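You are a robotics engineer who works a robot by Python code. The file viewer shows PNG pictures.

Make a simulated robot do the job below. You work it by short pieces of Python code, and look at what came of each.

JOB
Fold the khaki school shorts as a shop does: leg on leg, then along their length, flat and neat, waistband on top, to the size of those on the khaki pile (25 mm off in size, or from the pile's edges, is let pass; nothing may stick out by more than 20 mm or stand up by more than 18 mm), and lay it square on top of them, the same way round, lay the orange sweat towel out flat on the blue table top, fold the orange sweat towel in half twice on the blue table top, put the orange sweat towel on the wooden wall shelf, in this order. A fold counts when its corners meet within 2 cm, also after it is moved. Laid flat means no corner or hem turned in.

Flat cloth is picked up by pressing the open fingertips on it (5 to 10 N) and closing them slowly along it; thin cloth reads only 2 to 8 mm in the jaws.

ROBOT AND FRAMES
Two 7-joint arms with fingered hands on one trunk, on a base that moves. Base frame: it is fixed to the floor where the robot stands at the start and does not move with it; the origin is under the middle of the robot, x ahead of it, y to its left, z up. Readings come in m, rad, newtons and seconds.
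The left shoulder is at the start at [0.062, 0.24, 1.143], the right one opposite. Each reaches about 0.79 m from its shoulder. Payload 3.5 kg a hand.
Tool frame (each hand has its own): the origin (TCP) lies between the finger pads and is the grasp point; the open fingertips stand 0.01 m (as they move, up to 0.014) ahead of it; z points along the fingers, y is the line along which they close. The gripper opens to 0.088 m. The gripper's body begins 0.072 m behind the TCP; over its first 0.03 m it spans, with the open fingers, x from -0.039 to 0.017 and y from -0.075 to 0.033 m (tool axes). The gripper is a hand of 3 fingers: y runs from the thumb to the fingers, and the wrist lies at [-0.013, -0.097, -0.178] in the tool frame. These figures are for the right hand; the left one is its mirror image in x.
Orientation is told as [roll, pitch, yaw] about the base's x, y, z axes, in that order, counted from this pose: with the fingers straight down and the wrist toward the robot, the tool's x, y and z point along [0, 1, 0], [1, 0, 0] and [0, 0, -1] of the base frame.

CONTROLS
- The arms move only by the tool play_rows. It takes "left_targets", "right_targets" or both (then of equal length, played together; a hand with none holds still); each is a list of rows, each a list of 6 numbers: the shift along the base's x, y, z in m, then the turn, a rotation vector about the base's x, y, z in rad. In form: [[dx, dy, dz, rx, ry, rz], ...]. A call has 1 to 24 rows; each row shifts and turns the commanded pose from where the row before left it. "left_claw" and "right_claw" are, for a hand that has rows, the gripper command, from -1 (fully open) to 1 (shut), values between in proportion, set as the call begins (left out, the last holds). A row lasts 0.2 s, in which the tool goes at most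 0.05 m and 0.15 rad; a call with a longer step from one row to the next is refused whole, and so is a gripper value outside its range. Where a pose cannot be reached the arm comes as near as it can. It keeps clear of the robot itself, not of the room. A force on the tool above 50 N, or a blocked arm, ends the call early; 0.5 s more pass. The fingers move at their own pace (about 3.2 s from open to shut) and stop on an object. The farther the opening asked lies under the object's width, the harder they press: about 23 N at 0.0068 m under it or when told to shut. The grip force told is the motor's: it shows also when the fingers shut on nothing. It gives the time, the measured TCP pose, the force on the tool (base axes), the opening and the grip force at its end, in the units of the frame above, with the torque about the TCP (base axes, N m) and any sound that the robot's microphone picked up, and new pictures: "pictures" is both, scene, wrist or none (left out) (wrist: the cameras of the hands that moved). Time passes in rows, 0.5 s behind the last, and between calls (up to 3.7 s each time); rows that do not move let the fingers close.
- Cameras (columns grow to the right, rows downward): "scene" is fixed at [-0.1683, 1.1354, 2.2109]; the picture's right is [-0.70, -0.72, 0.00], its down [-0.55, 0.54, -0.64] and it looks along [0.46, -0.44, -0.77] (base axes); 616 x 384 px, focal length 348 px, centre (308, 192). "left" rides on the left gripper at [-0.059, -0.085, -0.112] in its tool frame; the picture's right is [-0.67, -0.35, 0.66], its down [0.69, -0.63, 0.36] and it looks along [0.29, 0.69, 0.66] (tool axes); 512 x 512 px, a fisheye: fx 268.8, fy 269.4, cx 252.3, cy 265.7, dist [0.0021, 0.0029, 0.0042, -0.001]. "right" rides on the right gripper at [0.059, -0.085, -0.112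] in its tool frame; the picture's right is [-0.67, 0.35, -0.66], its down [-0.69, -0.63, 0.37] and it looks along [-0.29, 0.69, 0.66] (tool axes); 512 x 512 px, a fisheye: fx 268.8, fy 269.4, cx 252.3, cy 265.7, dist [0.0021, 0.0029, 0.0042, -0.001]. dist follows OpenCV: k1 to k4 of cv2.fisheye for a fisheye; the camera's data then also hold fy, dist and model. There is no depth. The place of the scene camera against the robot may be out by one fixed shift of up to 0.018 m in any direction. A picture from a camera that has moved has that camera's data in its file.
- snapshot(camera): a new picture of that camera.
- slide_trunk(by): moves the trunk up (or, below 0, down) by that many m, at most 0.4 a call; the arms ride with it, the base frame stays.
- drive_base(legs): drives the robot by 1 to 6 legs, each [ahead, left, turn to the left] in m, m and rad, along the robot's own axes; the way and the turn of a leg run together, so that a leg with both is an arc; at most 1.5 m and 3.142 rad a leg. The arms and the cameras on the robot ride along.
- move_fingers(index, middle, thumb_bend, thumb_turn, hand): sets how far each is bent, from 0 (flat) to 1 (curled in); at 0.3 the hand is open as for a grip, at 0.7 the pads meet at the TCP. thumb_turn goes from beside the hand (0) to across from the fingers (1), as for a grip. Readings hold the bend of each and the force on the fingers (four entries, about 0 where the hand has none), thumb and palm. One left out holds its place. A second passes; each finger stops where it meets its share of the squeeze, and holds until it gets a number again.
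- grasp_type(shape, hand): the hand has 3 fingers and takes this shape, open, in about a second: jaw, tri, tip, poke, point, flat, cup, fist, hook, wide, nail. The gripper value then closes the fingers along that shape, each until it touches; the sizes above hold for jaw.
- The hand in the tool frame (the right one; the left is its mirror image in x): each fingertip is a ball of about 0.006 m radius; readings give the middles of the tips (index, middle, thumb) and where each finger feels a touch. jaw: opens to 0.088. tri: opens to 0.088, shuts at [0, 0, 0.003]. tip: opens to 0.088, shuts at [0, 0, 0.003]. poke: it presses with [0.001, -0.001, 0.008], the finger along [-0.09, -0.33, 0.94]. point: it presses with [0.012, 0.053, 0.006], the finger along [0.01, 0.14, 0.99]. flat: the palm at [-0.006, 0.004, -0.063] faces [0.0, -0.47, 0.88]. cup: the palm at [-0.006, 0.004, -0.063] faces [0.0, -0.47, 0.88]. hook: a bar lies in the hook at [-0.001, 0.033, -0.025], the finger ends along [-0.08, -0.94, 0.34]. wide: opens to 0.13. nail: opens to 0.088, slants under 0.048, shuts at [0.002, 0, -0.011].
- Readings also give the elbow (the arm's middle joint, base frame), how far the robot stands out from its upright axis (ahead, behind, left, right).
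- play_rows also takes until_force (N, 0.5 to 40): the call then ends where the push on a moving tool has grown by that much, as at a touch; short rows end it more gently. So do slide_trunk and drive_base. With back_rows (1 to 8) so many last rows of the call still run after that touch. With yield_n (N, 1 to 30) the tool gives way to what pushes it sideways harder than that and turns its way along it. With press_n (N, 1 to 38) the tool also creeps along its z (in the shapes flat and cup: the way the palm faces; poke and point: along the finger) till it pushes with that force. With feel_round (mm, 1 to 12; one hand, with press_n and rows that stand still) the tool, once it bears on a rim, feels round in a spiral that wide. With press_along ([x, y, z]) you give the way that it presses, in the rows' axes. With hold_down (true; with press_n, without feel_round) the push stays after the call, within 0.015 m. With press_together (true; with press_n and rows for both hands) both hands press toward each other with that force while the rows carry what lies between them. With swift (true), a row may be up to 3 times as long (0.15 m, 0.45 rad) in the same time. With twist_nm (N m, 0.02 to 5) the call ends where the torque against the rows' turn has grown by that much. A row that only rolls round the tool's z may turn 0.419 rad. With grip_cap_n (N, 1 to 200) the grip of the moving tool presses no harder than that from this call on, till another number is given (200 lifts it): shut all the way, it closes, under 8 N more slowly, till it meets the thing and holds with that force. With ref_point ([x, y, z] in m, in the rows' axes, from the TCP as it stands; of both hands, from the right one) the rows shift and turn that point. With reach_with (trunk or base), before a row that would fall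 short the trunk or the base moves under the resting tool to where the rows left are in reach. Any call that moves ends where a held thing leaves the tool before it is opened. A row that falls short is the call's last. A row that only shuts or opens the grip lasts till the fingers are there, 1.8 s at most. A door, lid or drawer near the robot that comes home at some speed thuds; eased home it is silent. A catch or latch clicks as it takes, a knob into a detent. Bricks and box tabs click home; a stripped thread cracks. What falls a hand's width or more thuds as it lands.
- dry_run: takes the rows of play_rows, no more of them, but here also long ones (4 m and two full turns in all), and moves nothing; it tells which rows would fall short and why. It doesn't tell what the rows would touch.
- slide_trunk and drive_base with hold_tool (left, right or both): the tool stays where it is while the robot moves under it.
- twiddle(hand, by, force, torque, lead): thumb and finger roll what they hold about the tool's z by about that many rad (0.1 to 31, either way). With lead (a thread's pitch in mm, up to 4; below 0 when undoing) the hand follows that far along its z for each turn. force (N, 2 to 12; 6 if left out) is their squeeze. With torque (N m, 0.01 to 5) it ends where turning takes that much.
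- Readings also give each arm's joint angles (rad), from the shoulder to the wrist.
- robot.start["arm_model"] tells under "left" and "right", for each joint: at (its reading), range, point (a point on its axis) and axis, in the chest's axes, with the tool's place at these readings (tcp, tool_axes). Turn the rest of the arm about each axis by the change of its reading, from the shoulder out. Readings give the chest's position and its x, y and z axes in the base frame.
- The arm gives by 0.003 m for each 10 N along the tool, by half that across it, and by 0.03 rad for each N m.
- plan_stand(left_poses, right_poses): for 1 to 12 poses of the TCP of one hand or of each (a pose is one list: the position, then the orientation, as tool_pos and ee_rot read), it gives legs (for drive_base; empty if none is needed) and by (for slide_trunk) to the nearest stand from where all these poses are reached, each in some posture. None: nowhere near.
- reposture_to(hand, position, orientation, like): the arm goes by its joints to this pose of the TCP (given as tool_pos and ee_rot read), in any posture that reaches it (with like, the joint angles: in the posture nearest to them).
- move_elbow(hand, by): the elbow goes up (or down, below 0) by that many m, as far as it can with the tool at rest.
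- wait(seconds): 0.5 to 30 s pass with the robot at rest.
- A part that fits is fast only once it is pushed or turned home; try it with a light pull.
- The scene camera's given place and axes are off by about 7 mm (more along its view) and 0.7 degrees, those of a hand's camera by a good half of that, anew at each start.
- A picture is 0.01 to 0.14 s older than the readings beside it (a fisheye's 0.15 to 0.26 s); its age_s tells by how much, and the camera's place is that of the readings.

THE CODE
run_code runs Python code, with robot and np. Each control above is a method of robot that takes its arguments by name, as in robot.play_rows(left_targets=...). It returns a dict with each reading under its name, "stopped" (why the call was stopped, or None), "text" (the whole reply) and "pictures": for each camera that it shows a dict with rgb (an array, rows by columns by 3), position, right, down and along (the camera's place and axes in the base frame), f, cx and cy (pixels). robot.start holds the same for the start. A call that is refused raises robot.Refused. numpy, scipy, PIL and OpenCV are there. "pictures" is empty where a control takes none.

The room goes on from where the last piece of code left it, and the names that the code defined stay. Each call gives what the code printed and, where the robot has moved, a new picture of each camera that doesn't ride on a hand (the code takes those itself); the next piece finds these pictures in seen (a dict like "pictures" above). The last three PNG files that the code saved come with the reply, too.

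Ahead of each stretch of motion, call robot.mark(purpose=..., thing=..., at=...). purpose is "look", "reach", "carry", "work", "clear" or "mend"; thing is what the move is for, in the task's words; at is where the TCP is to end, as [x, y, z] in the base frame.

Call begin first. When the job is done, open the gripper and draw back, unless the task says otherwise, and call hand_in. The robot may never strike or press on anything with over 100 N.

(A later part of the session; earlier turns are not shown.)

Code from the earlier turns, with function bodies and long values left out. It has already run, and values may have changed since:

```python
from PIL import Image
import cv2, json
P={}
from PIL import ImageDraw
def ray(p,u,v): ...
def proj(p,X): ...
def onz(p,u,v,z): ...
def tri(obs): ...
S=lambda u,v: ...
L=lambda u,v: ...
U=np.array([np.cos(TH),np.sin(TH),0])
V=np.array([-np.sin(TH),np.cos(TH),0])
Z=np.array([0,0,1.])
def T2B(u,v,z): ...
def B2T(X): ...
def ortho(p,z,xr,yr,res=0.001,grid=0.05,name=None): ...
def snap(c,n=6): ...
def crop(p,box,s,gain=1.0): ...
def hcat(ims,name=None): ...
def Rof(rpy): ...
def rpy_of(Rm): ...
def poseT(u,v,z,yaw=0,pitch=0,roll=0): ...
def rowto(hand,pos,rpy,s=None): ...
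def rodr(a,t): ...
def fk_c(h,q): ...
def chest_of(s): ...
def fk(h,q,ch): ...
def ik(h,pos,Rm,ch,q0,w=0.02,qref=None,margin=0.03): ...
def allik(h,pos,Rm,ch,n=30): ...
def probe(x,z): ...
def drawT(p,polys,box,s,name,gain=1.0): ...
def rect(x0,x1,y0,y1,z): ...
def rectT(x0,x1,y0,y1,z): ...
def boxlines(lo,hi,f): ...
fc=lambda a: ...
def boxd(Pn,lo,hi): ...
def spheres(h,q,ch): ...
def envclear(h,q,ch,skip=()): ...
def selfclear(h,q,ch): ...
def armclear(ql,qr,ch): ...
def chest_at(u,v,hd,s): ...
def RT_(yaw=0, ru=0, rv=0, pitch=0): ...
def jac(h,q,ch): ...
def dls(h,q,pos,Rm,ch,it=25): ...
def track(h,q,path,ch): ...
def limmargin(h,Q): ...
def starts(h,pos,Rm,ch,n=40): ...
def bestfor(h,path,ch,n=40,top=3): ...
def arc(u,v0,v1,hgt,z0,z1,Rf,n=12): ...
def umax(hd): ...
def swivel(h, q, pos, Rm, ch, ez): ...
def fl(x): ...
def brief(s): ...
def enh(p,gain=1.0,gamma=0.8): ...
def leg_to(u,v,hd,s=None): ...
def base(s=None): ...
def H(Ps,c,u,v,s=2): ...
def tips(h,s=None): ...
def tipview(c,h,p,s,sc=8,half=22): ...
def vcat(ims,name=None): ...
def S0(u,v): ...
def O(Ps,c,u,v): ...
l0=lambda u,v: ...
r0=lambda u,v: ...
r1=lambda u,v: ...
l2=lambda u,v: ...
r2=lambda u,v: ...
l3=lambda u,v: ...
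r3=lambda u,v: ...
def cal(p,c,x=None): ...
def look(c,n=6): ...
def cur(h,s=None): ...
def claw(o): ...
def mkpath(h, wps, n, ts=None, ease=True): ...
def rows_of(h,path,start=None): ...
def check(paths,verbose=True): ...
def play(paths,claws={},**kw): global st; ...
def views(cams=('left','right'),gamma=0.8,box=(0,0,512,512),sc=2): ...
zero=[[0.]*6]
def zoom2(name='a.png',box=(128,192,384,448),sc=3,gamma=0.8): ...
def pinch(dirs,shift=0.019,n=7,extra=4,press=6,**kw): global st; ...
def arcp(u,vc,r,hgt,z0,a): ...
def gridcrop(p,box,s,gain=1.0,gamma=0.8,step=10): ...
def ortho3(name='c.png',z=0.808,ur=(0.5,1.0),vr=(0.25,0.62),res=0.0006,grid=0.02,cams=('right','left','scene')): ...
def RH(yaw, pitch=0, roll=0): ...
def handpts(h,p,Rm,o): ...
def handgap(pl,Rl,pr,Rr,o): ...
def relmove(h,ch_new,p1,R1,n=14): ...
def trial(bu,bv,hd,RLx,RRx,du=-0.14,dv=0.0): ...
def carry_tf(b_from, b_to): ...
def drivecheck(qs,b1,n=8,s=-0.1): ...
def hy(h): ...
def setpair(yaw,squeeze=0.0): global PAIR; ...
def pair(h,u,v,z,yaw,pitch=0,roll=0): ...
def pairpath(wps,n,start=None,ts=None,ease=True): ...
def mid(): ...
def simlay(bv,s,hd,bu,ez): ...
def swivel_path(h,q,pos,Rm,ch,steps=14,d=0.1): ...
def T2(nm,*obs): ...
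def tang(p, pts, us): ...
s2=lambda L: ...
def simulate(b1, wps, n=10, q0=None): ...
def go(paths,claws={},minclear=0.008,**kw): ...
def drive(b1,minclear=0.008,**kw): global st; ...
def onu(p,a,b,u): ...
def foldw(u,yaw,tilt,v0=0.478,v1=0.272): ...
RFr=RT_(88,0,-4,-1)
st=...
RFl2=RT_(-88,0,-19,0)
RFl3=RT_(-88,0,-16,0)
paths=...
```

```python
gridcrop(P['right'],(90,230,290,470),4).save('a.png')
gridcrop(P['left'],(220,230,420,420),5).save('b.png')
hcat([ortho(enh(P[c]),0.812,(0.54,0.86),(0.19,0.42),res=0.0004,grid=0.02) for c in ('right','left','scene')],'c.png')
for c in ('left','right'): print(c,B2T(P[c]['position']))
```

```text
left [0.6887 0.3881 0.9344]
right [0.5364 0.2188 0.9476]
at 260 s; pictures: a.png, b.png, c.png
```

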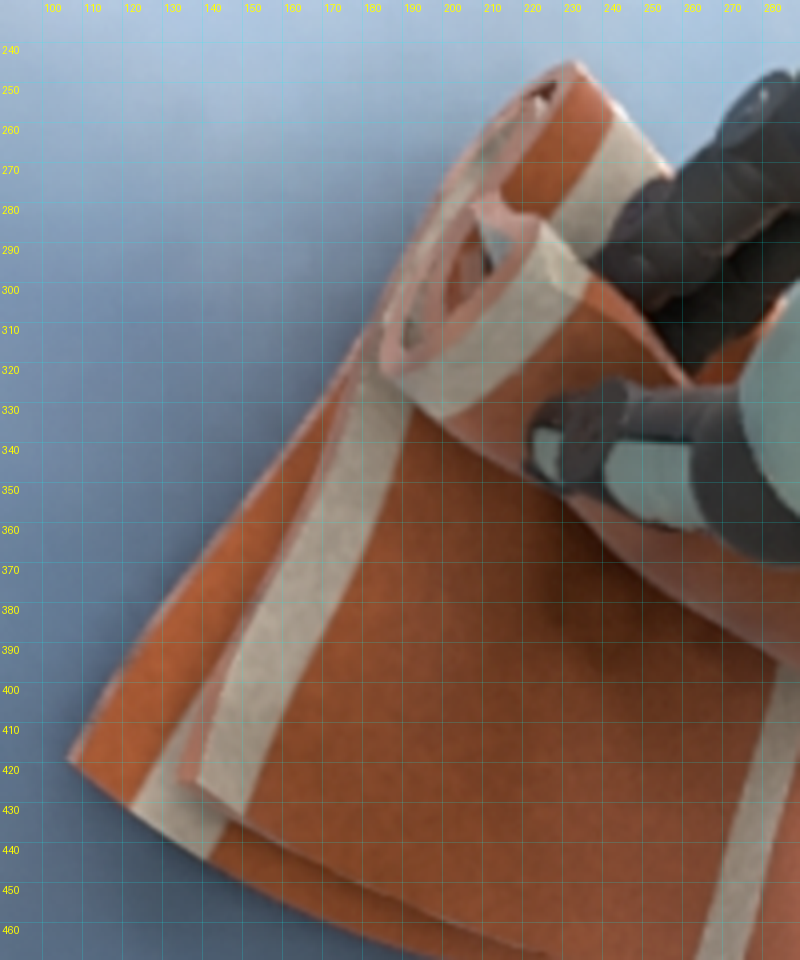

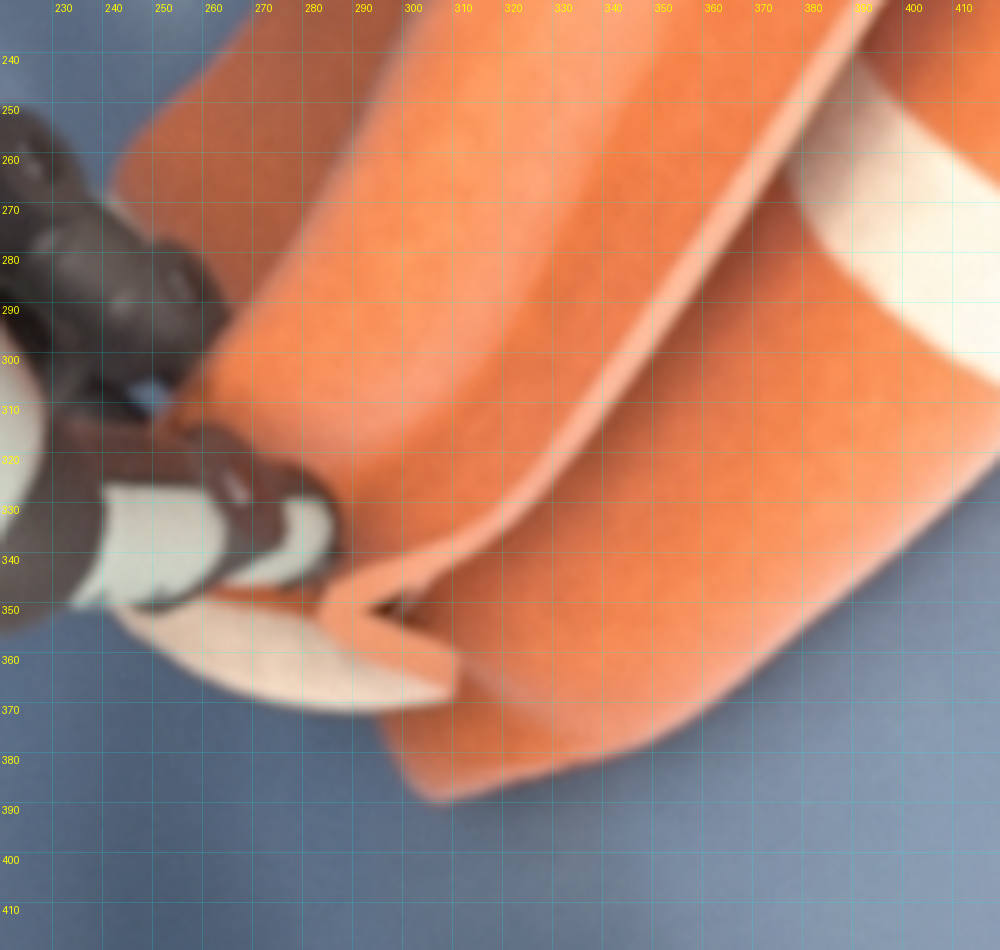

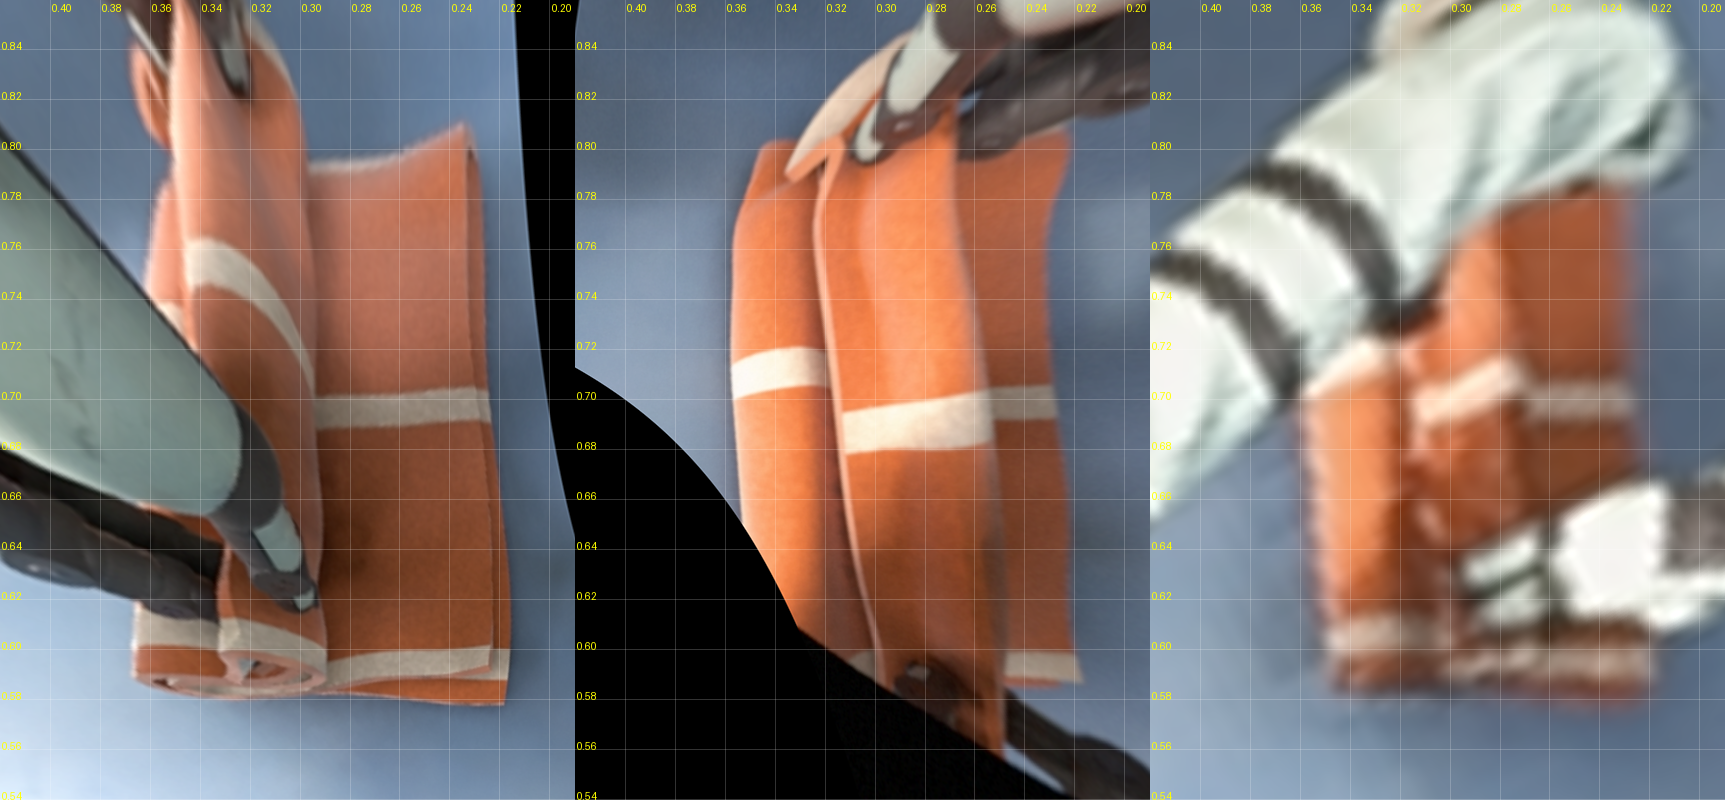

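```python
def side(p,u,vr,zr,res=0.0002,grid=0.01,name=None):
    vs=np.arange(vr[1],vr[0],-res); zs=np.arange(zr[1],zr[0],-res)
    ZZ,VV=np.meshgrid(zs,vs,indexing='ij')
    W=u*U+VV[...,None]*V+ZZ[...,None]*Z
    uv=proj(p,W).astype(np.float32)
    im=Image.fromarray(cv2.remap(p['rgb'],uv[...,0],uv[...,1],cv2.INTER_CUBIC)); d=ImageDraw.Draw(im,'RGBA')
    for z in np.arange(np.ceil(zr[0]/grid)*grid,zr[1],grid):
        r=(zr[1]-z)/res; d.line([(0,r),(im.width,r)],fill=(255,255,255,50)); d.text((2,r-10),'%.2f'%z,fill=(255,255,0,255))
    for y in np.arange(np.ceil(vr[0]/grid)*grid,vr[1],grid):
        c=(vr[1]-y)/res; d.line([(c,0),(c,im.height)],fill=(255,255,255,50)); d.text((c+2,2),'%.2f'%y,fill=(255,255,0,255))
    if name: im.save(name)
    return im
vcat([side(enh(P['right']),u,(0.20,0.38),(0.79,0.87),res=0.00018) for u in (0.580,0.584)],'a.png')
for h in ('left','right'):
    print(h); print(np.round([B2T(t) for t in tips(h)],4))
X=T2('mid stripe flap edge',H(P,'left',828,384),H(P,'right',668,748))
```

```text
left
[[0.7715 0.3045 0.8412]
 [0.7891 0.3078 0.8447]
 [0.7747 0.322  0.8419]]
right
[[0.5986 0.3042 0.8413]
 [0.6106 0.3051 0.8409]
 [0.603  0.2848 0.8415]]
mid stripe flap edge [0.688 0.321 0.844] [0.0117 0.0117]
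at 260 s; pictures: a.png
```

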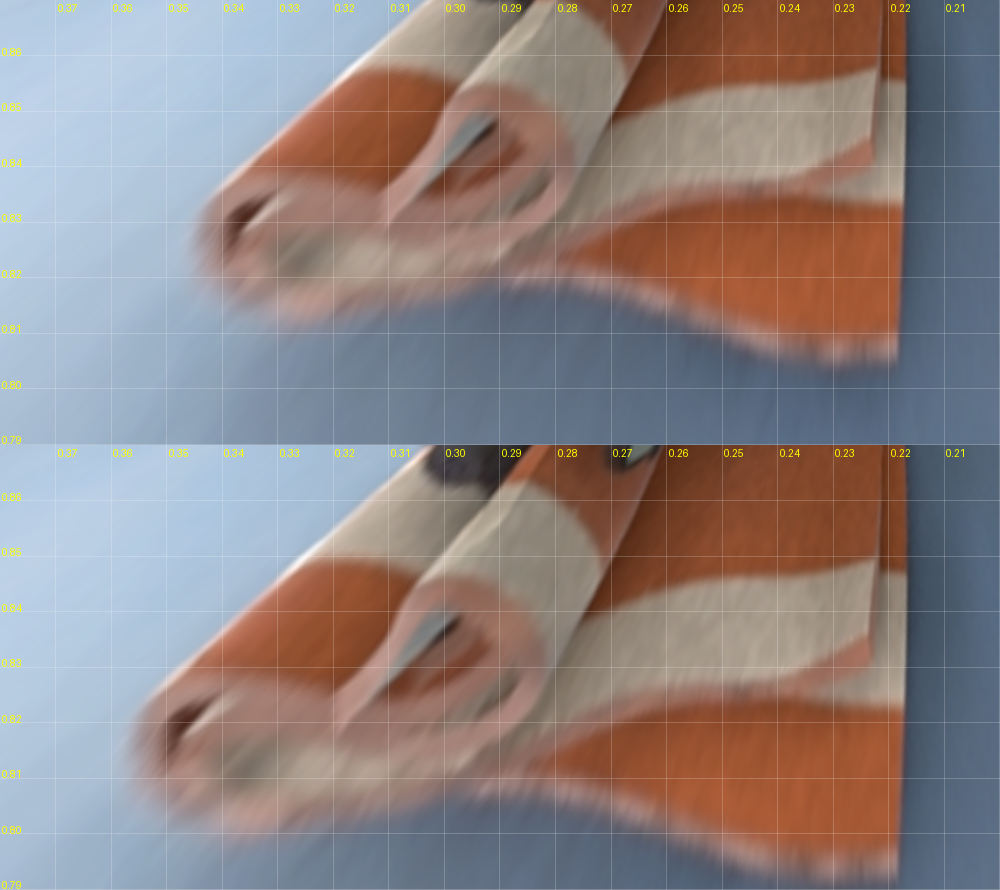

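```python
rows=zero*2+[fl(-V*0.0042-Z*0.0004)+[0,0,0]]*11
robot.mark(purpose='work',thing='orange sweat towel (let the edge unroll onto the lower half)',at=fl(T2B(0.6022,0.252,0.840)))
pl={h:[(cur(h)[0]+(-V*0.0042-Z*0.0004)*i,cur(h)[1]) for i in range(1,12)] for h in ('left','right')}
w,ok=check(pl)
if ok and w>0.008:
    st=robot.play_rows(left_targets=rows,right_targets=rows,left_claw=claw(0.06),right_claw=claw(0.06)); brief(st)
    views()
    P['scene']=look('scene',6)
    hcat([ortho(enh(P[c]),0.815,(0.54,0.86),(0.17,0.40),res=0.0004,grid=0.02) for c in ('right','left','scene')],'c.png')
```

```text
left ikerr 0.0002 (0.038, 'wrist-shelf') (0.125, 'upper-trunk') lim 0.63 maxstep 0.004 0.000 qend [ 1.65  0.23 -0.82  0.8   1.71 -1.26 -0.53] elbow [0.519 0.542 0.985]
right ikerr 0.0001 (0.061, 'fore-table') (0.2, 'upper-trunk') lim 0.58 maxstep 0.004 0.000 qend [ 1.08  0.92 -0.55  1.93  2.01 -1.6  -0.06] elbow [ 0.433 -0.06   0.92 ]
arms (0.067, 'Lcam-Rfing')
dry: ['every row is in reach']
t 264.5 stopped None
left T [0.7765 0.2605 0.8414] rot [0.279, -0.01, -1.23] F [-1.4, -0.1, 1.9] open 0.0615 grip 0.1 ff [0.0, 0.0, 0.0, 0.0, 0.0, 0.1] q [1.648, 0.236, -0.82, 0.813, 1.705, -1.269, -0.518] (0.041, 'wrist-shelf')
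right T [0.6023 0.2536 0.8402] rot [-0.075, -0.019, 1.845] F [0.0, 0.3, -0.1] open 0.0589 grip 0.0 ff [0.0, 0.1, 0.0, 0.0, 0.0, 0.0] q [1.079, 0.925, -0.555, 1.946, 2.011, -1.588, -0.061] (0.078, 'fore-table')
  >> left joints allow a turn about the tool's z of: [0.175, -1.571]
  >> right joints allow a turn about the tool's z of: [1.92, -1.396]
at 265 s; pictures: scene, a.png, b.png, c.png
```

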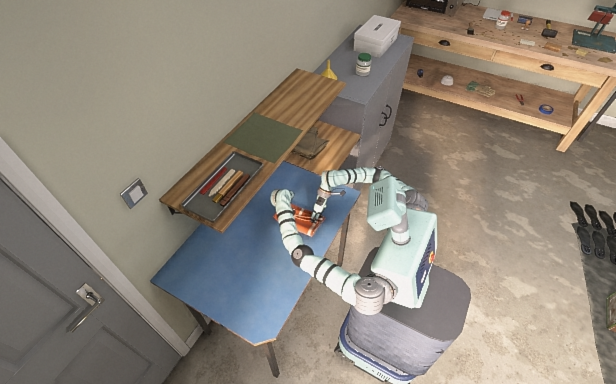

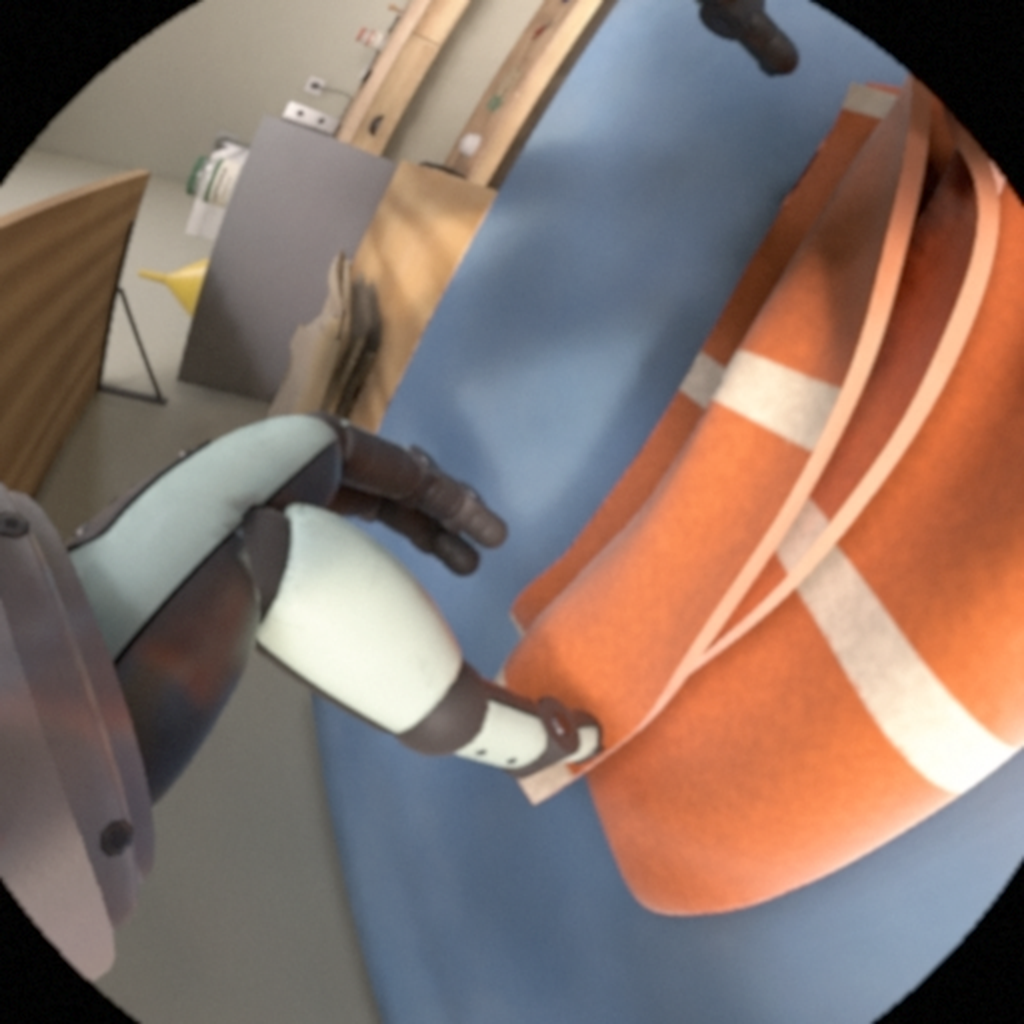

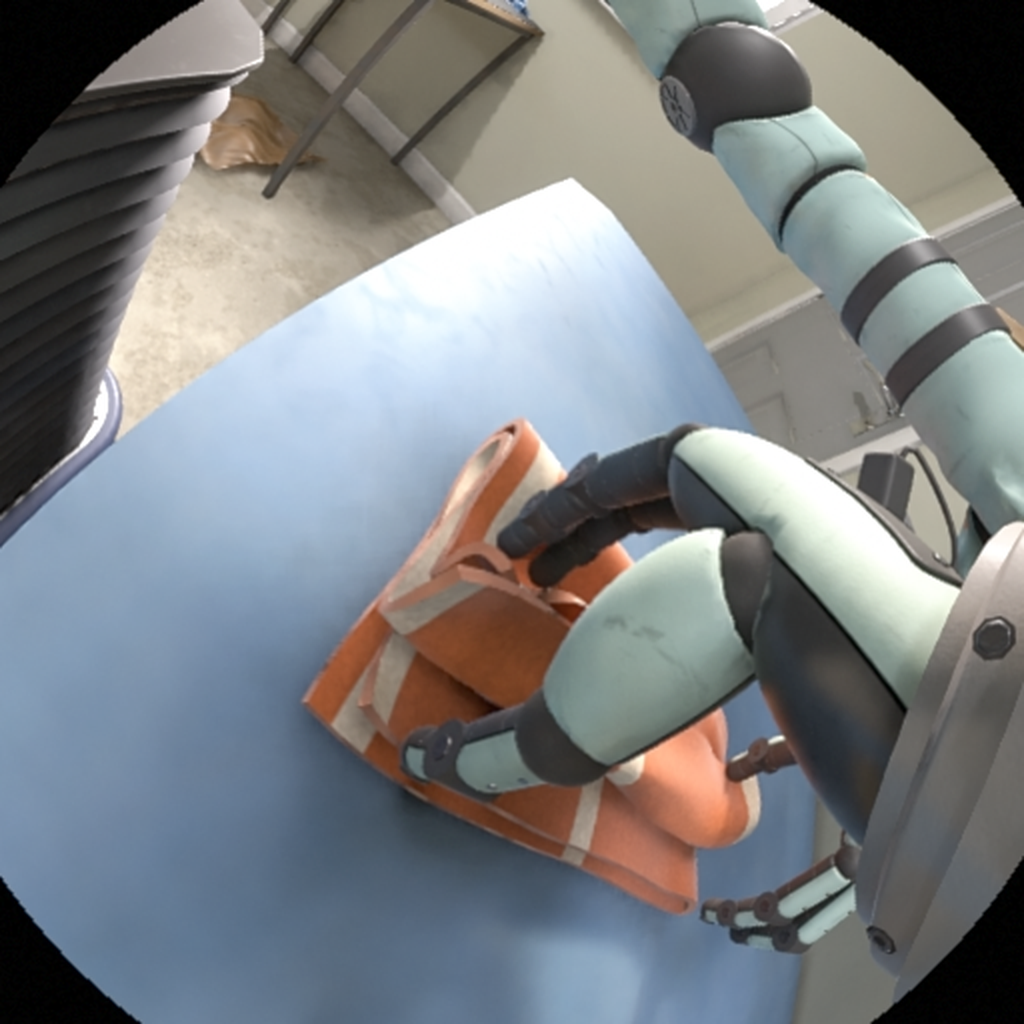

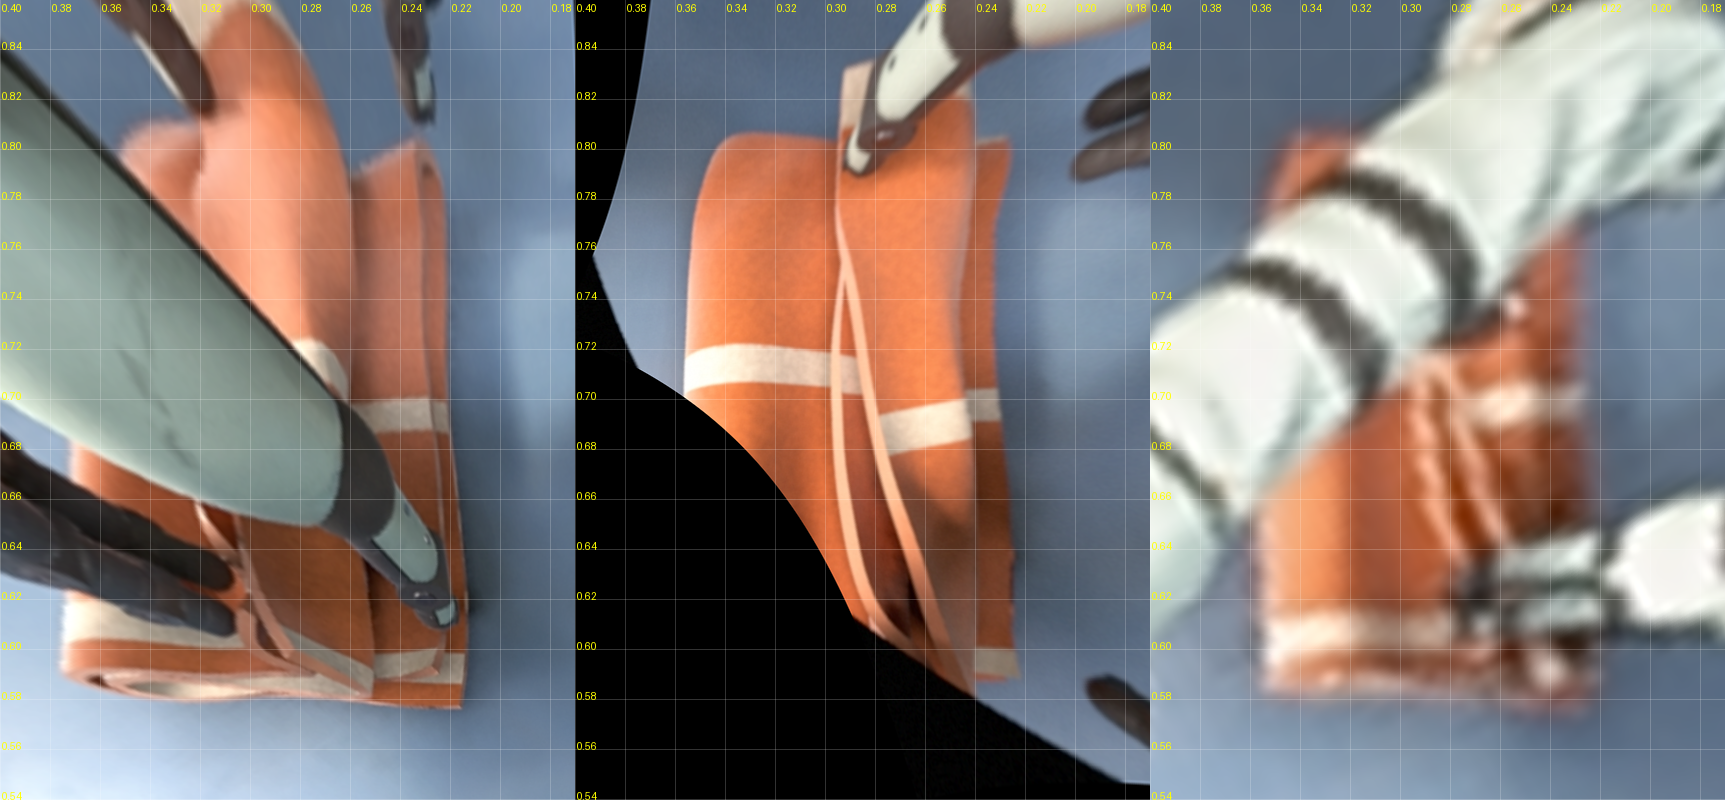

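```python
gridcrop(P['right'],(300,340,410,470),7).save('a.png')
gridcrop(P['left'],(230,280,400,470),5).save('b.png')
vcat([side(enh(P['right']),0.583,(0.20,0.38),(0.79,0.87),res=0.00018), gridcrop(P['right'],(140,200,340,400),5)],'c.png')
for h in ('left','right'):
    print(h); print(np.round([B2T(t) for t in tips(h)],4))
```

```text
left
[[0.7739 0.2249 0.8368]
 [0.7869 0.2244 0.8414]
 [0.7762 0.2968 0.8384]]
right
[[0.5986 0.29   0.838 ]
 [0.613  0.2897 0.8389]
 [0.6014 0.2165 0.8369]]
at 265 s; pictures: a.png, b.png, c.png
```

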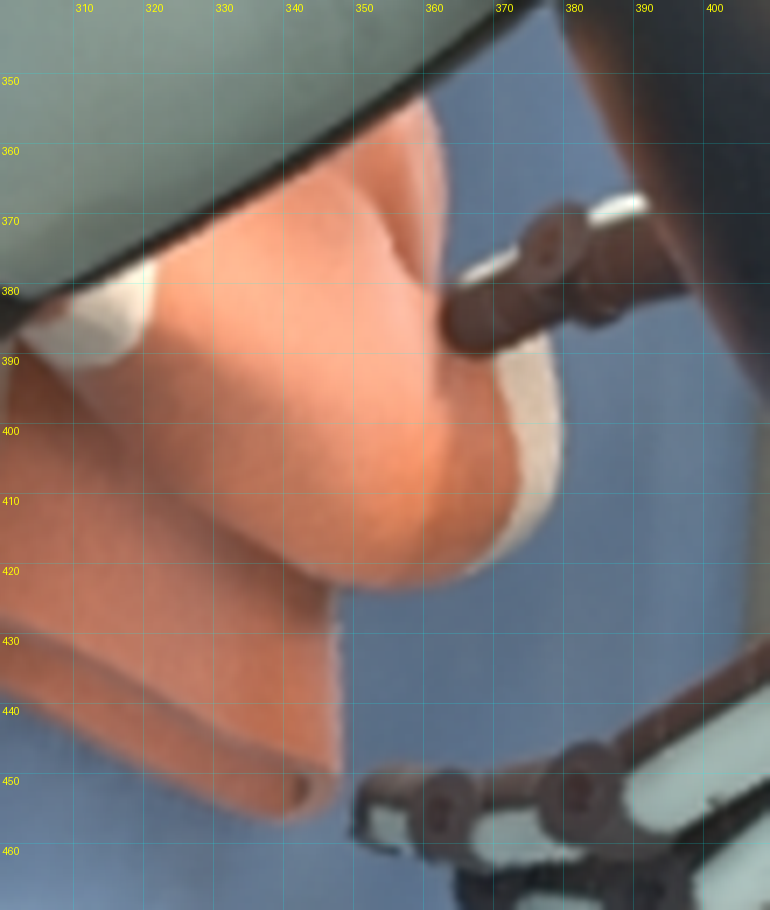

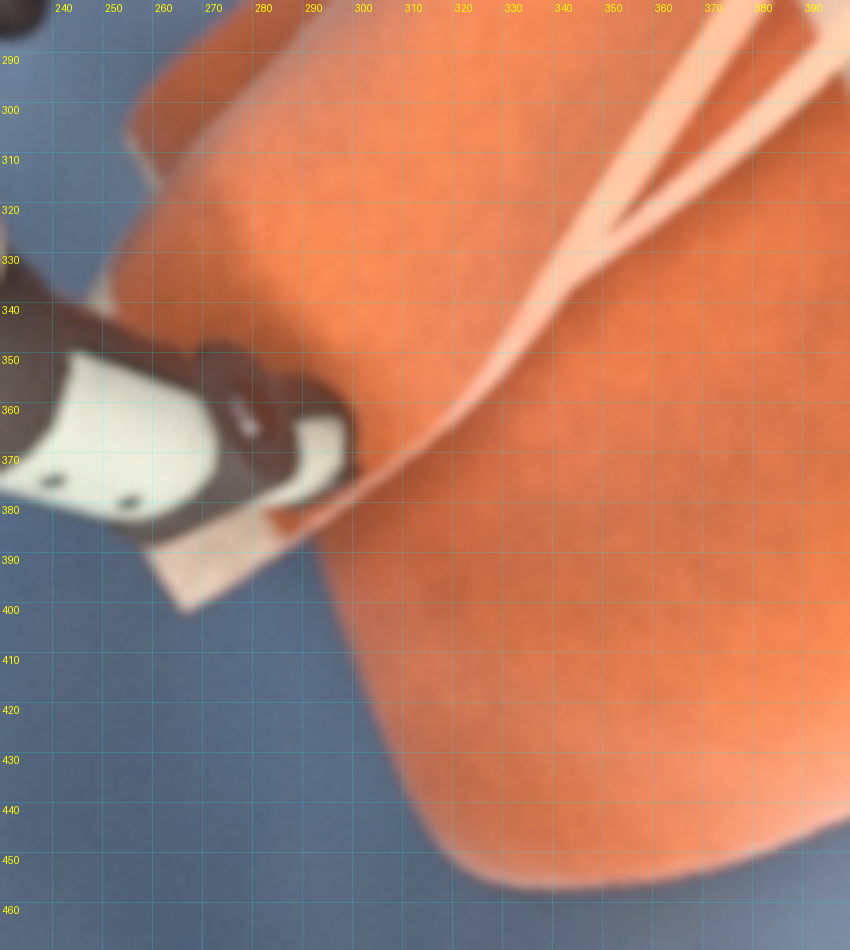

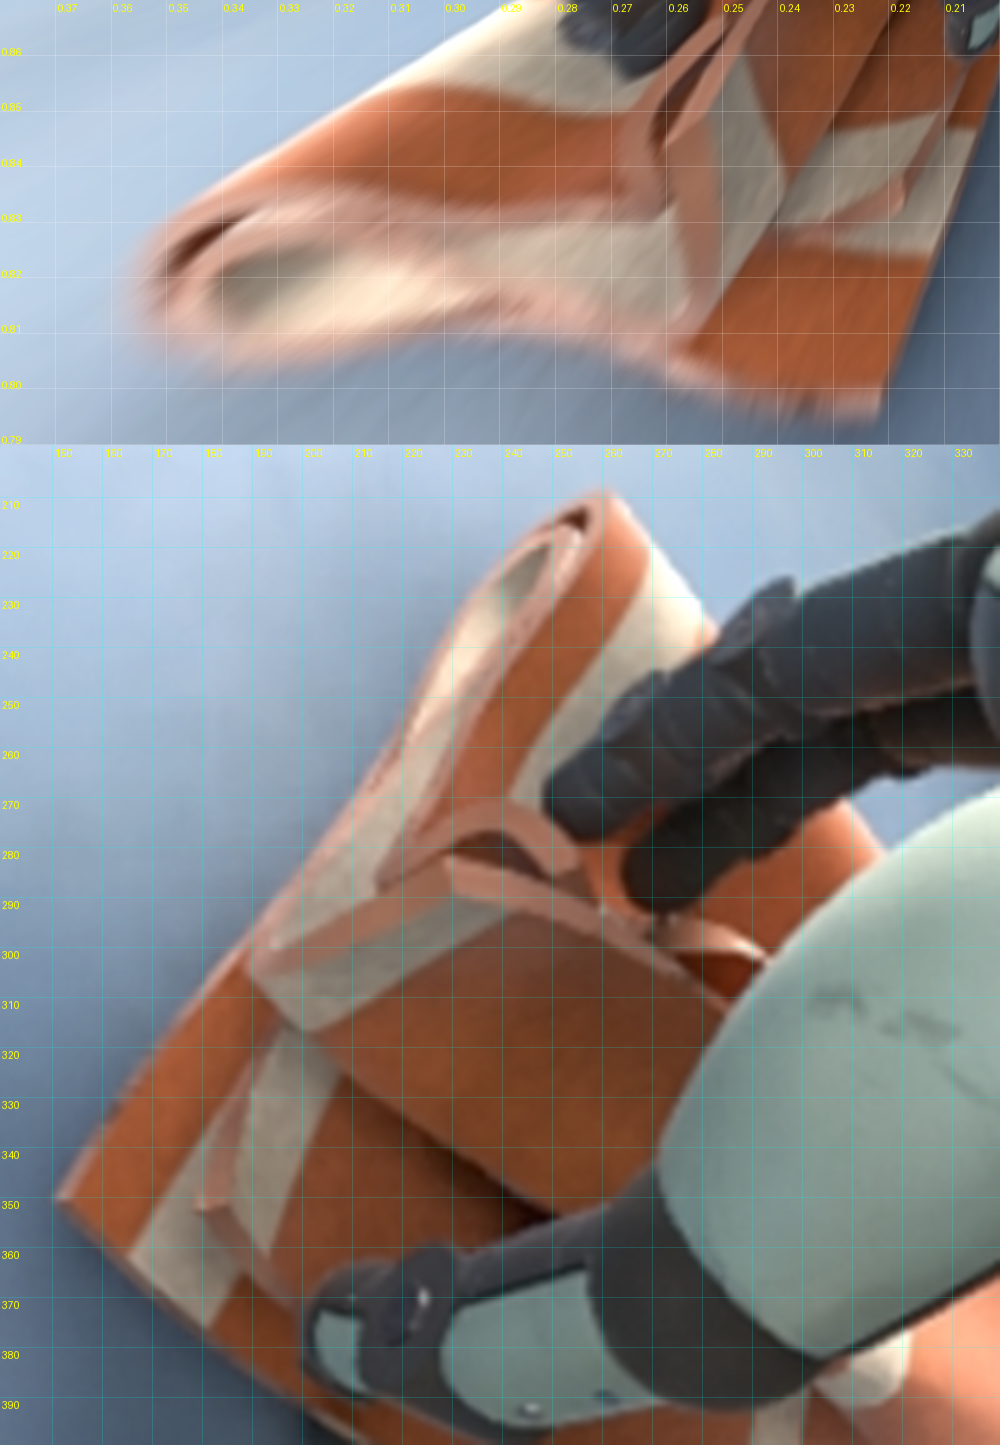

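```python
p,R=cur('left')
robot.mark(purpose='work',thing='orange sweat towel (get the thumb behind the curled edge)',at=fl(p+V*0.017))
ok=go({'left':mkpath('left',[(p+V*0.017+Z*0.0005,R)],3)})
views()
gridcrop(P['right'],(290,320,410,470),6).save('c.png')
```

```text
left ikerr 0.0002 (0.041, 'wrist-shelf') (0.128, 'upper-trunk') lim 0.65 maxstep 0.007 0.000 qend [ 1.62  0.29 -0.82  0.88  1.72 -1.29 -0.51] elbow [0.52  0.561 0.98 ]
arms (0.071, 'Lcam-Rfing')
dry: ['every row is in reach']
t 265.8 stopped None
left T [0.7769 0.2783 0.8412] rot [0.279, -0.012, -1.229] F [-0.9, -1.8, -0.1] open 0.0615 grip 0.1 ff [0.0, 0.0, 0.0, 0.0, 0.0, 0.0] q [1.616, 0.288, -0.815, 0.885, 1.712, -1.29, -0.501] (0.041, 'wrist-shelf')
right T [0.6023 0.2536 0.8403] rot [-0.075, -0.019, 1.845] F [-0.1, 0.3, -0.1] open 0.0589 grip 0.2 ff [0.1, 0.0, 0.0, 0.0, 0.1, 0.0] q [1.079, 0.925, -0.553, 1.946, 2.011, -1.588, -0.063] (0.078, 'fore-table')
  >> left joints allow a turn about the tool's z of: [0.349, -1.745]
at 266 s; pictures: scene, a.png, b.png, c.png
```

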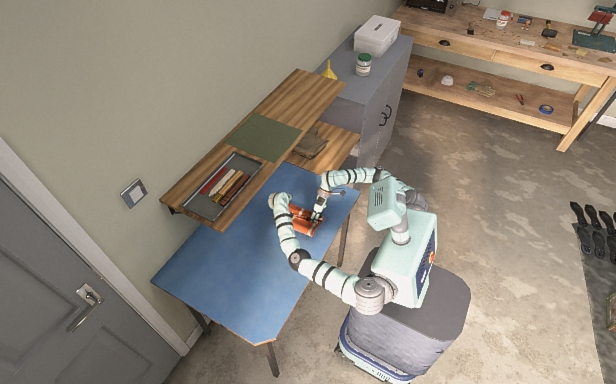

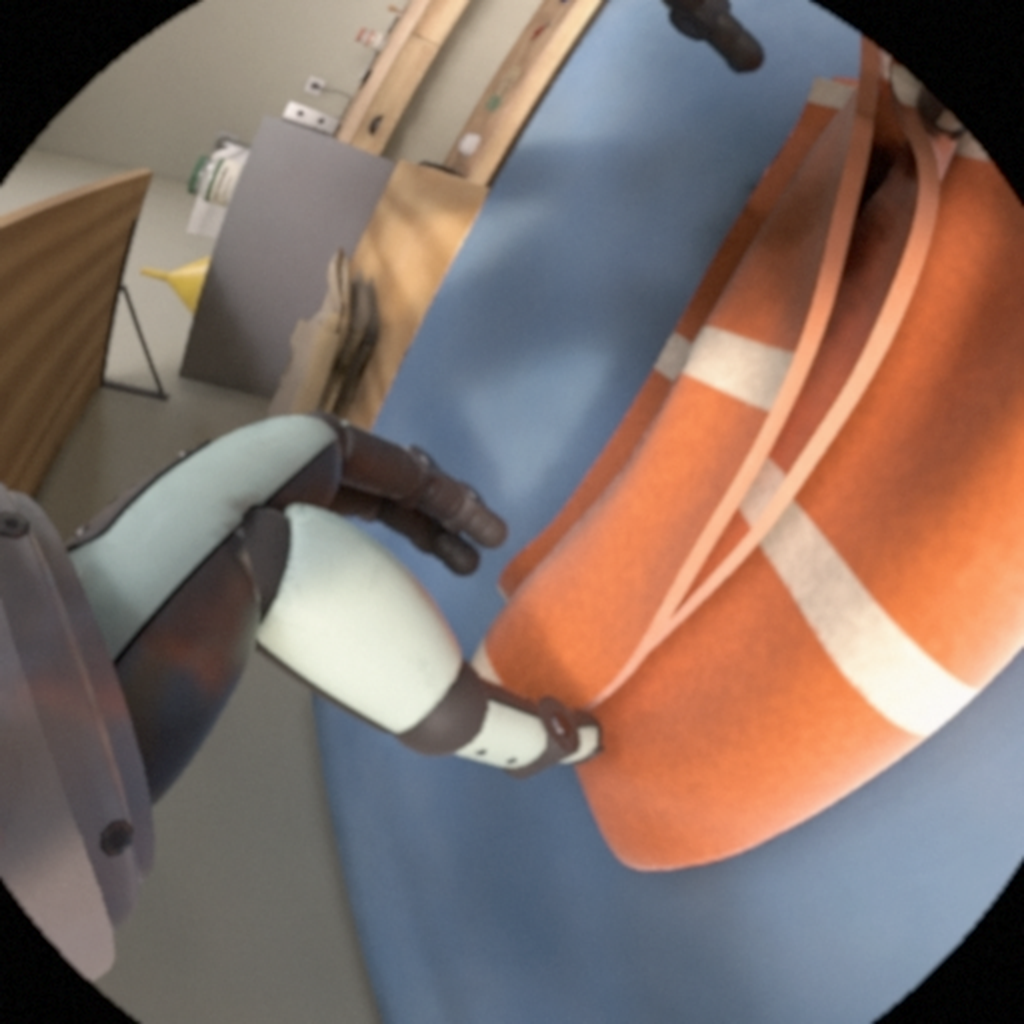

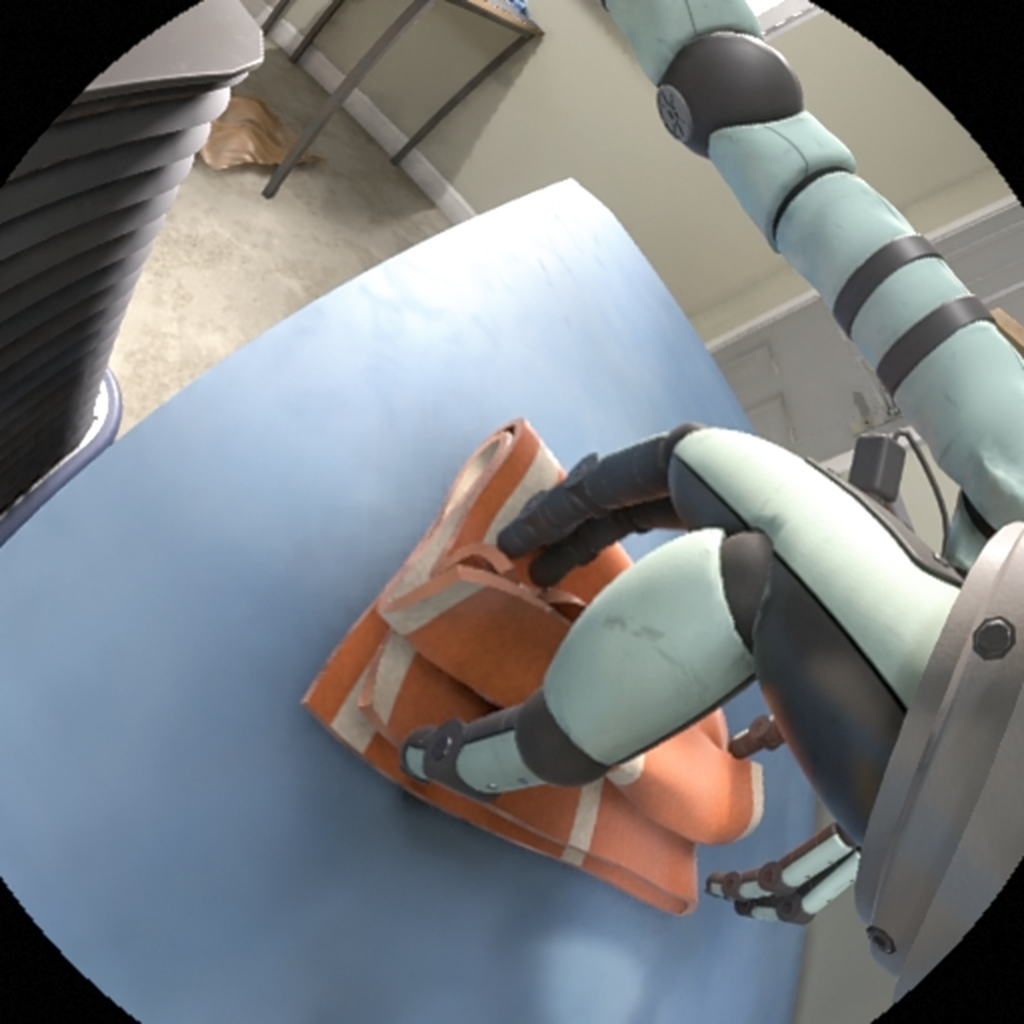

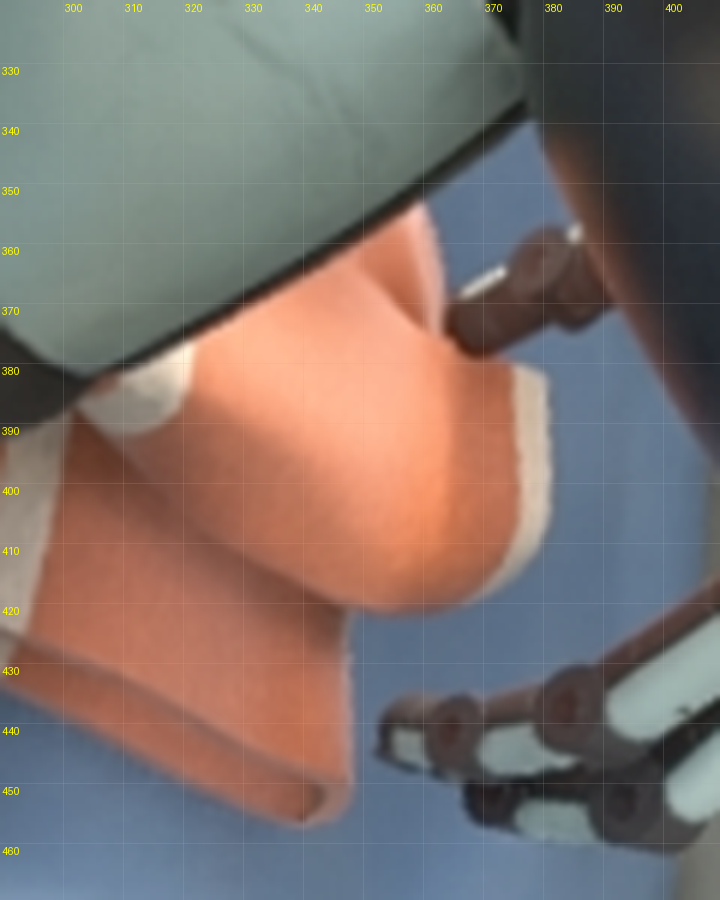

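```python
gridcrop(P['left'],(230,240,400,440),5).save('b.png')
from scipy.interpolate import interp1d
eL=np.array([(296,353),(305,345),(315,333),(323,322),(330,310)]); eR=np.array([(347,362),(355,370),(362,376),(370,379),(380,381)])
def dense(e,n=60):
    t=np.linspace(0,len(e)-1,n); return interp1d(np.arange(len(e)),e,axis=0)(t)
for a in eL:
    best=min(((tri([(P['left'],*a),(P['right'],*b)]),tuple(b)) for b in dense(eR)),key=lambda r:np.max(r[0][1]))
    print(a,np.round(best[1]),np.round(B2T(best[0][0]),4),np.round(best[0][1],4))
print(np.round([B2T(t) for t in tips('left')],4))
for c in ('left','right'): print(c,np.round(proj(P[c],tips('left')[2]),1))
```

```text
[296 353] [362. 376.] [0.7739 0.3074 0.8321] [0.0001 0.0001]
[305 345] [359. 374.] [0.7672 0.3072 0.8313] [0.0001 0.0001]
[315 333] [356. 371.] [0.7583 0.3064 0.831 ] [0.0001 0.0001]
[323 322] [353. 368.] [0.7511 0.3055 0.8313] [0. 0.]
[330 310] [351. 366.] [0.7441 0.3042 0.8321] [0.0001 0.0001]
[[0.7743 0.2427 0.8366]
 [0.7873 0.2422 0.8413]
 [0.7766 0.3146 0.8382]]
left [290.1 368.4]
right [369.2 370.5]
at 266 s; pictures: b.png
```

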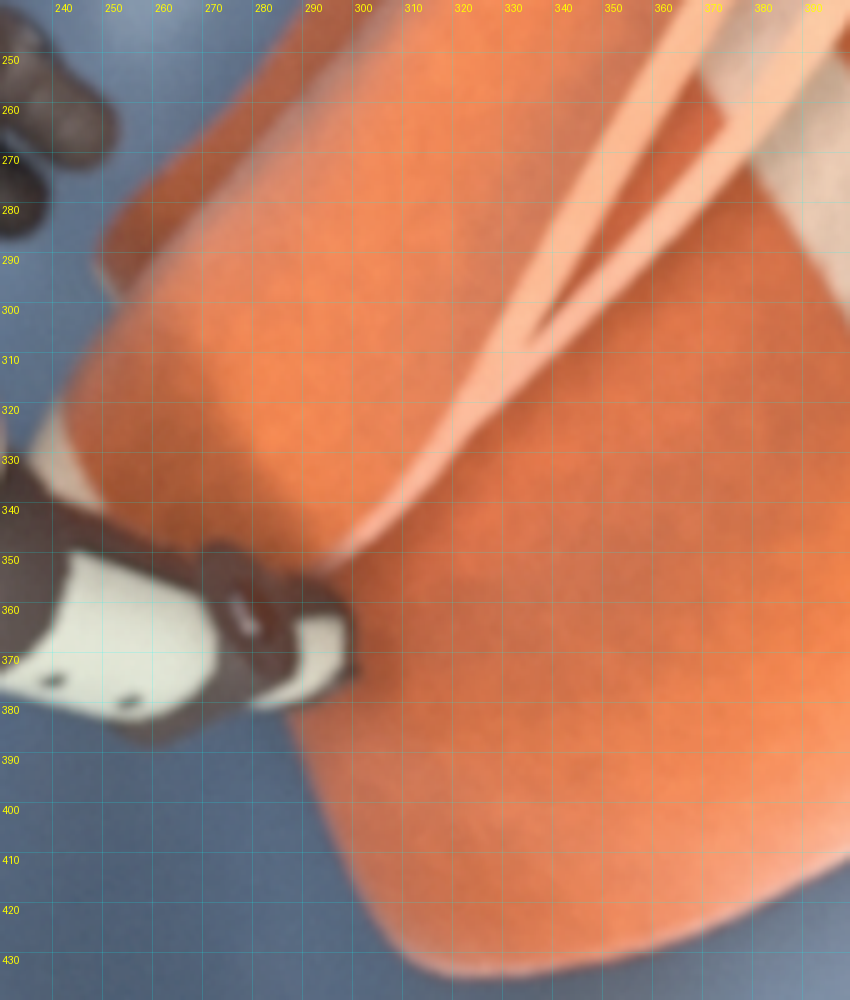

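```python
pl_,Rl_=cur('left'); pr_,Rr_=cur('right')
paths={'left':mkpath('left',[(pl_+V*0.001-Z*0.0115,Rl_),(pl_-V*0.020-Z*0.012,Rl_),(pl_-V*0.045-Z*0.010,Rl_),(pl_-V*0.066-Z*0.009,Rl_)],14,ts=[0.2,0.45,0.75,1.0],ease=False),
       'right':mkpath('right',[(pr_-Z*0.001,Rr_),(pr_-V*0.008-Z*0.003,Rr_),(pr_-V*0.026-Z*0.005,Rr_),(pr_-V*0.044-Z*0.007,Rr_)],14,ts=[0.2,0.45,0.75,1.0],ease=False)}
robot.mark(purpose='work',thing='orange sweat towel (roll the curled edge flat)',at=fl(paths['left'][-1][0]))
ok=go(paths,minclear=0.005)
views()
P['scene']=look('scene',6)
hcat([ortho(enh(P[c]),0.815,(0.54,0.86),(0.17,0.40),res=0.0004,grid=0.02) for c in ('right','left','scene')],'c.png')
```

```text
left ikerr 0.0004 (0.047, 'wrist-shelf') (0.101, 'upper-trunk') lim 0.42 maxstep 0.008 0.000 qend [ 1.76  0.03 -0.79  0.46  1.71 -1.18 -0.69] elbow [0.503 0.478 1.005]
right ikerr 0.0001 (0.076, 'fore-table') (0.21, 'upper-trunk') lim 0.57 maxstep 0.005 0.000 qend [ 0.99  1.01 -0.48  1.94  2.08 -1.59 -0.18] elbow [ 0.408 -0.086  0.922]
arms (0.064, 'Lcam-Rfing')
dry: ['every row is in reach']
t 269.2 stopped None
left T [0.7786 0.2112 0.8319] rot [0.278, -0.012, -1.229] F [-0.1, 0.1, -0.5] open 0.0618 grip 0.0 ff [0.0, 0.0, 0.0, 0.0, 0.0, 0.0] q [1.778, 0.009, -0.768, 0.4, 1.703, -1.185, -0.719] (0.048, 'wrist-shelf')
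right T [0.6027 0.2095 0.8327] rot [-0.075, -0.019, 1.845] F [-0.7, 0.8, 0.9] open 0.0589 grip 0.0 ff [0.0, 0.1, 0.0, 0.0, 0.1, 0.1] q [0.977, 1.0, -0.468, 1.937, 2.079, -1.606, -0.173] (0.083, 'hand-table')
  >> left joints allow a turn about the tool's z of: [0.0, -1.396]
  >> right joints allow a turn about the tool's z of: [2.094, -1.396]
at 269 s; pictures: scene, a.png, b.png, c.png
```

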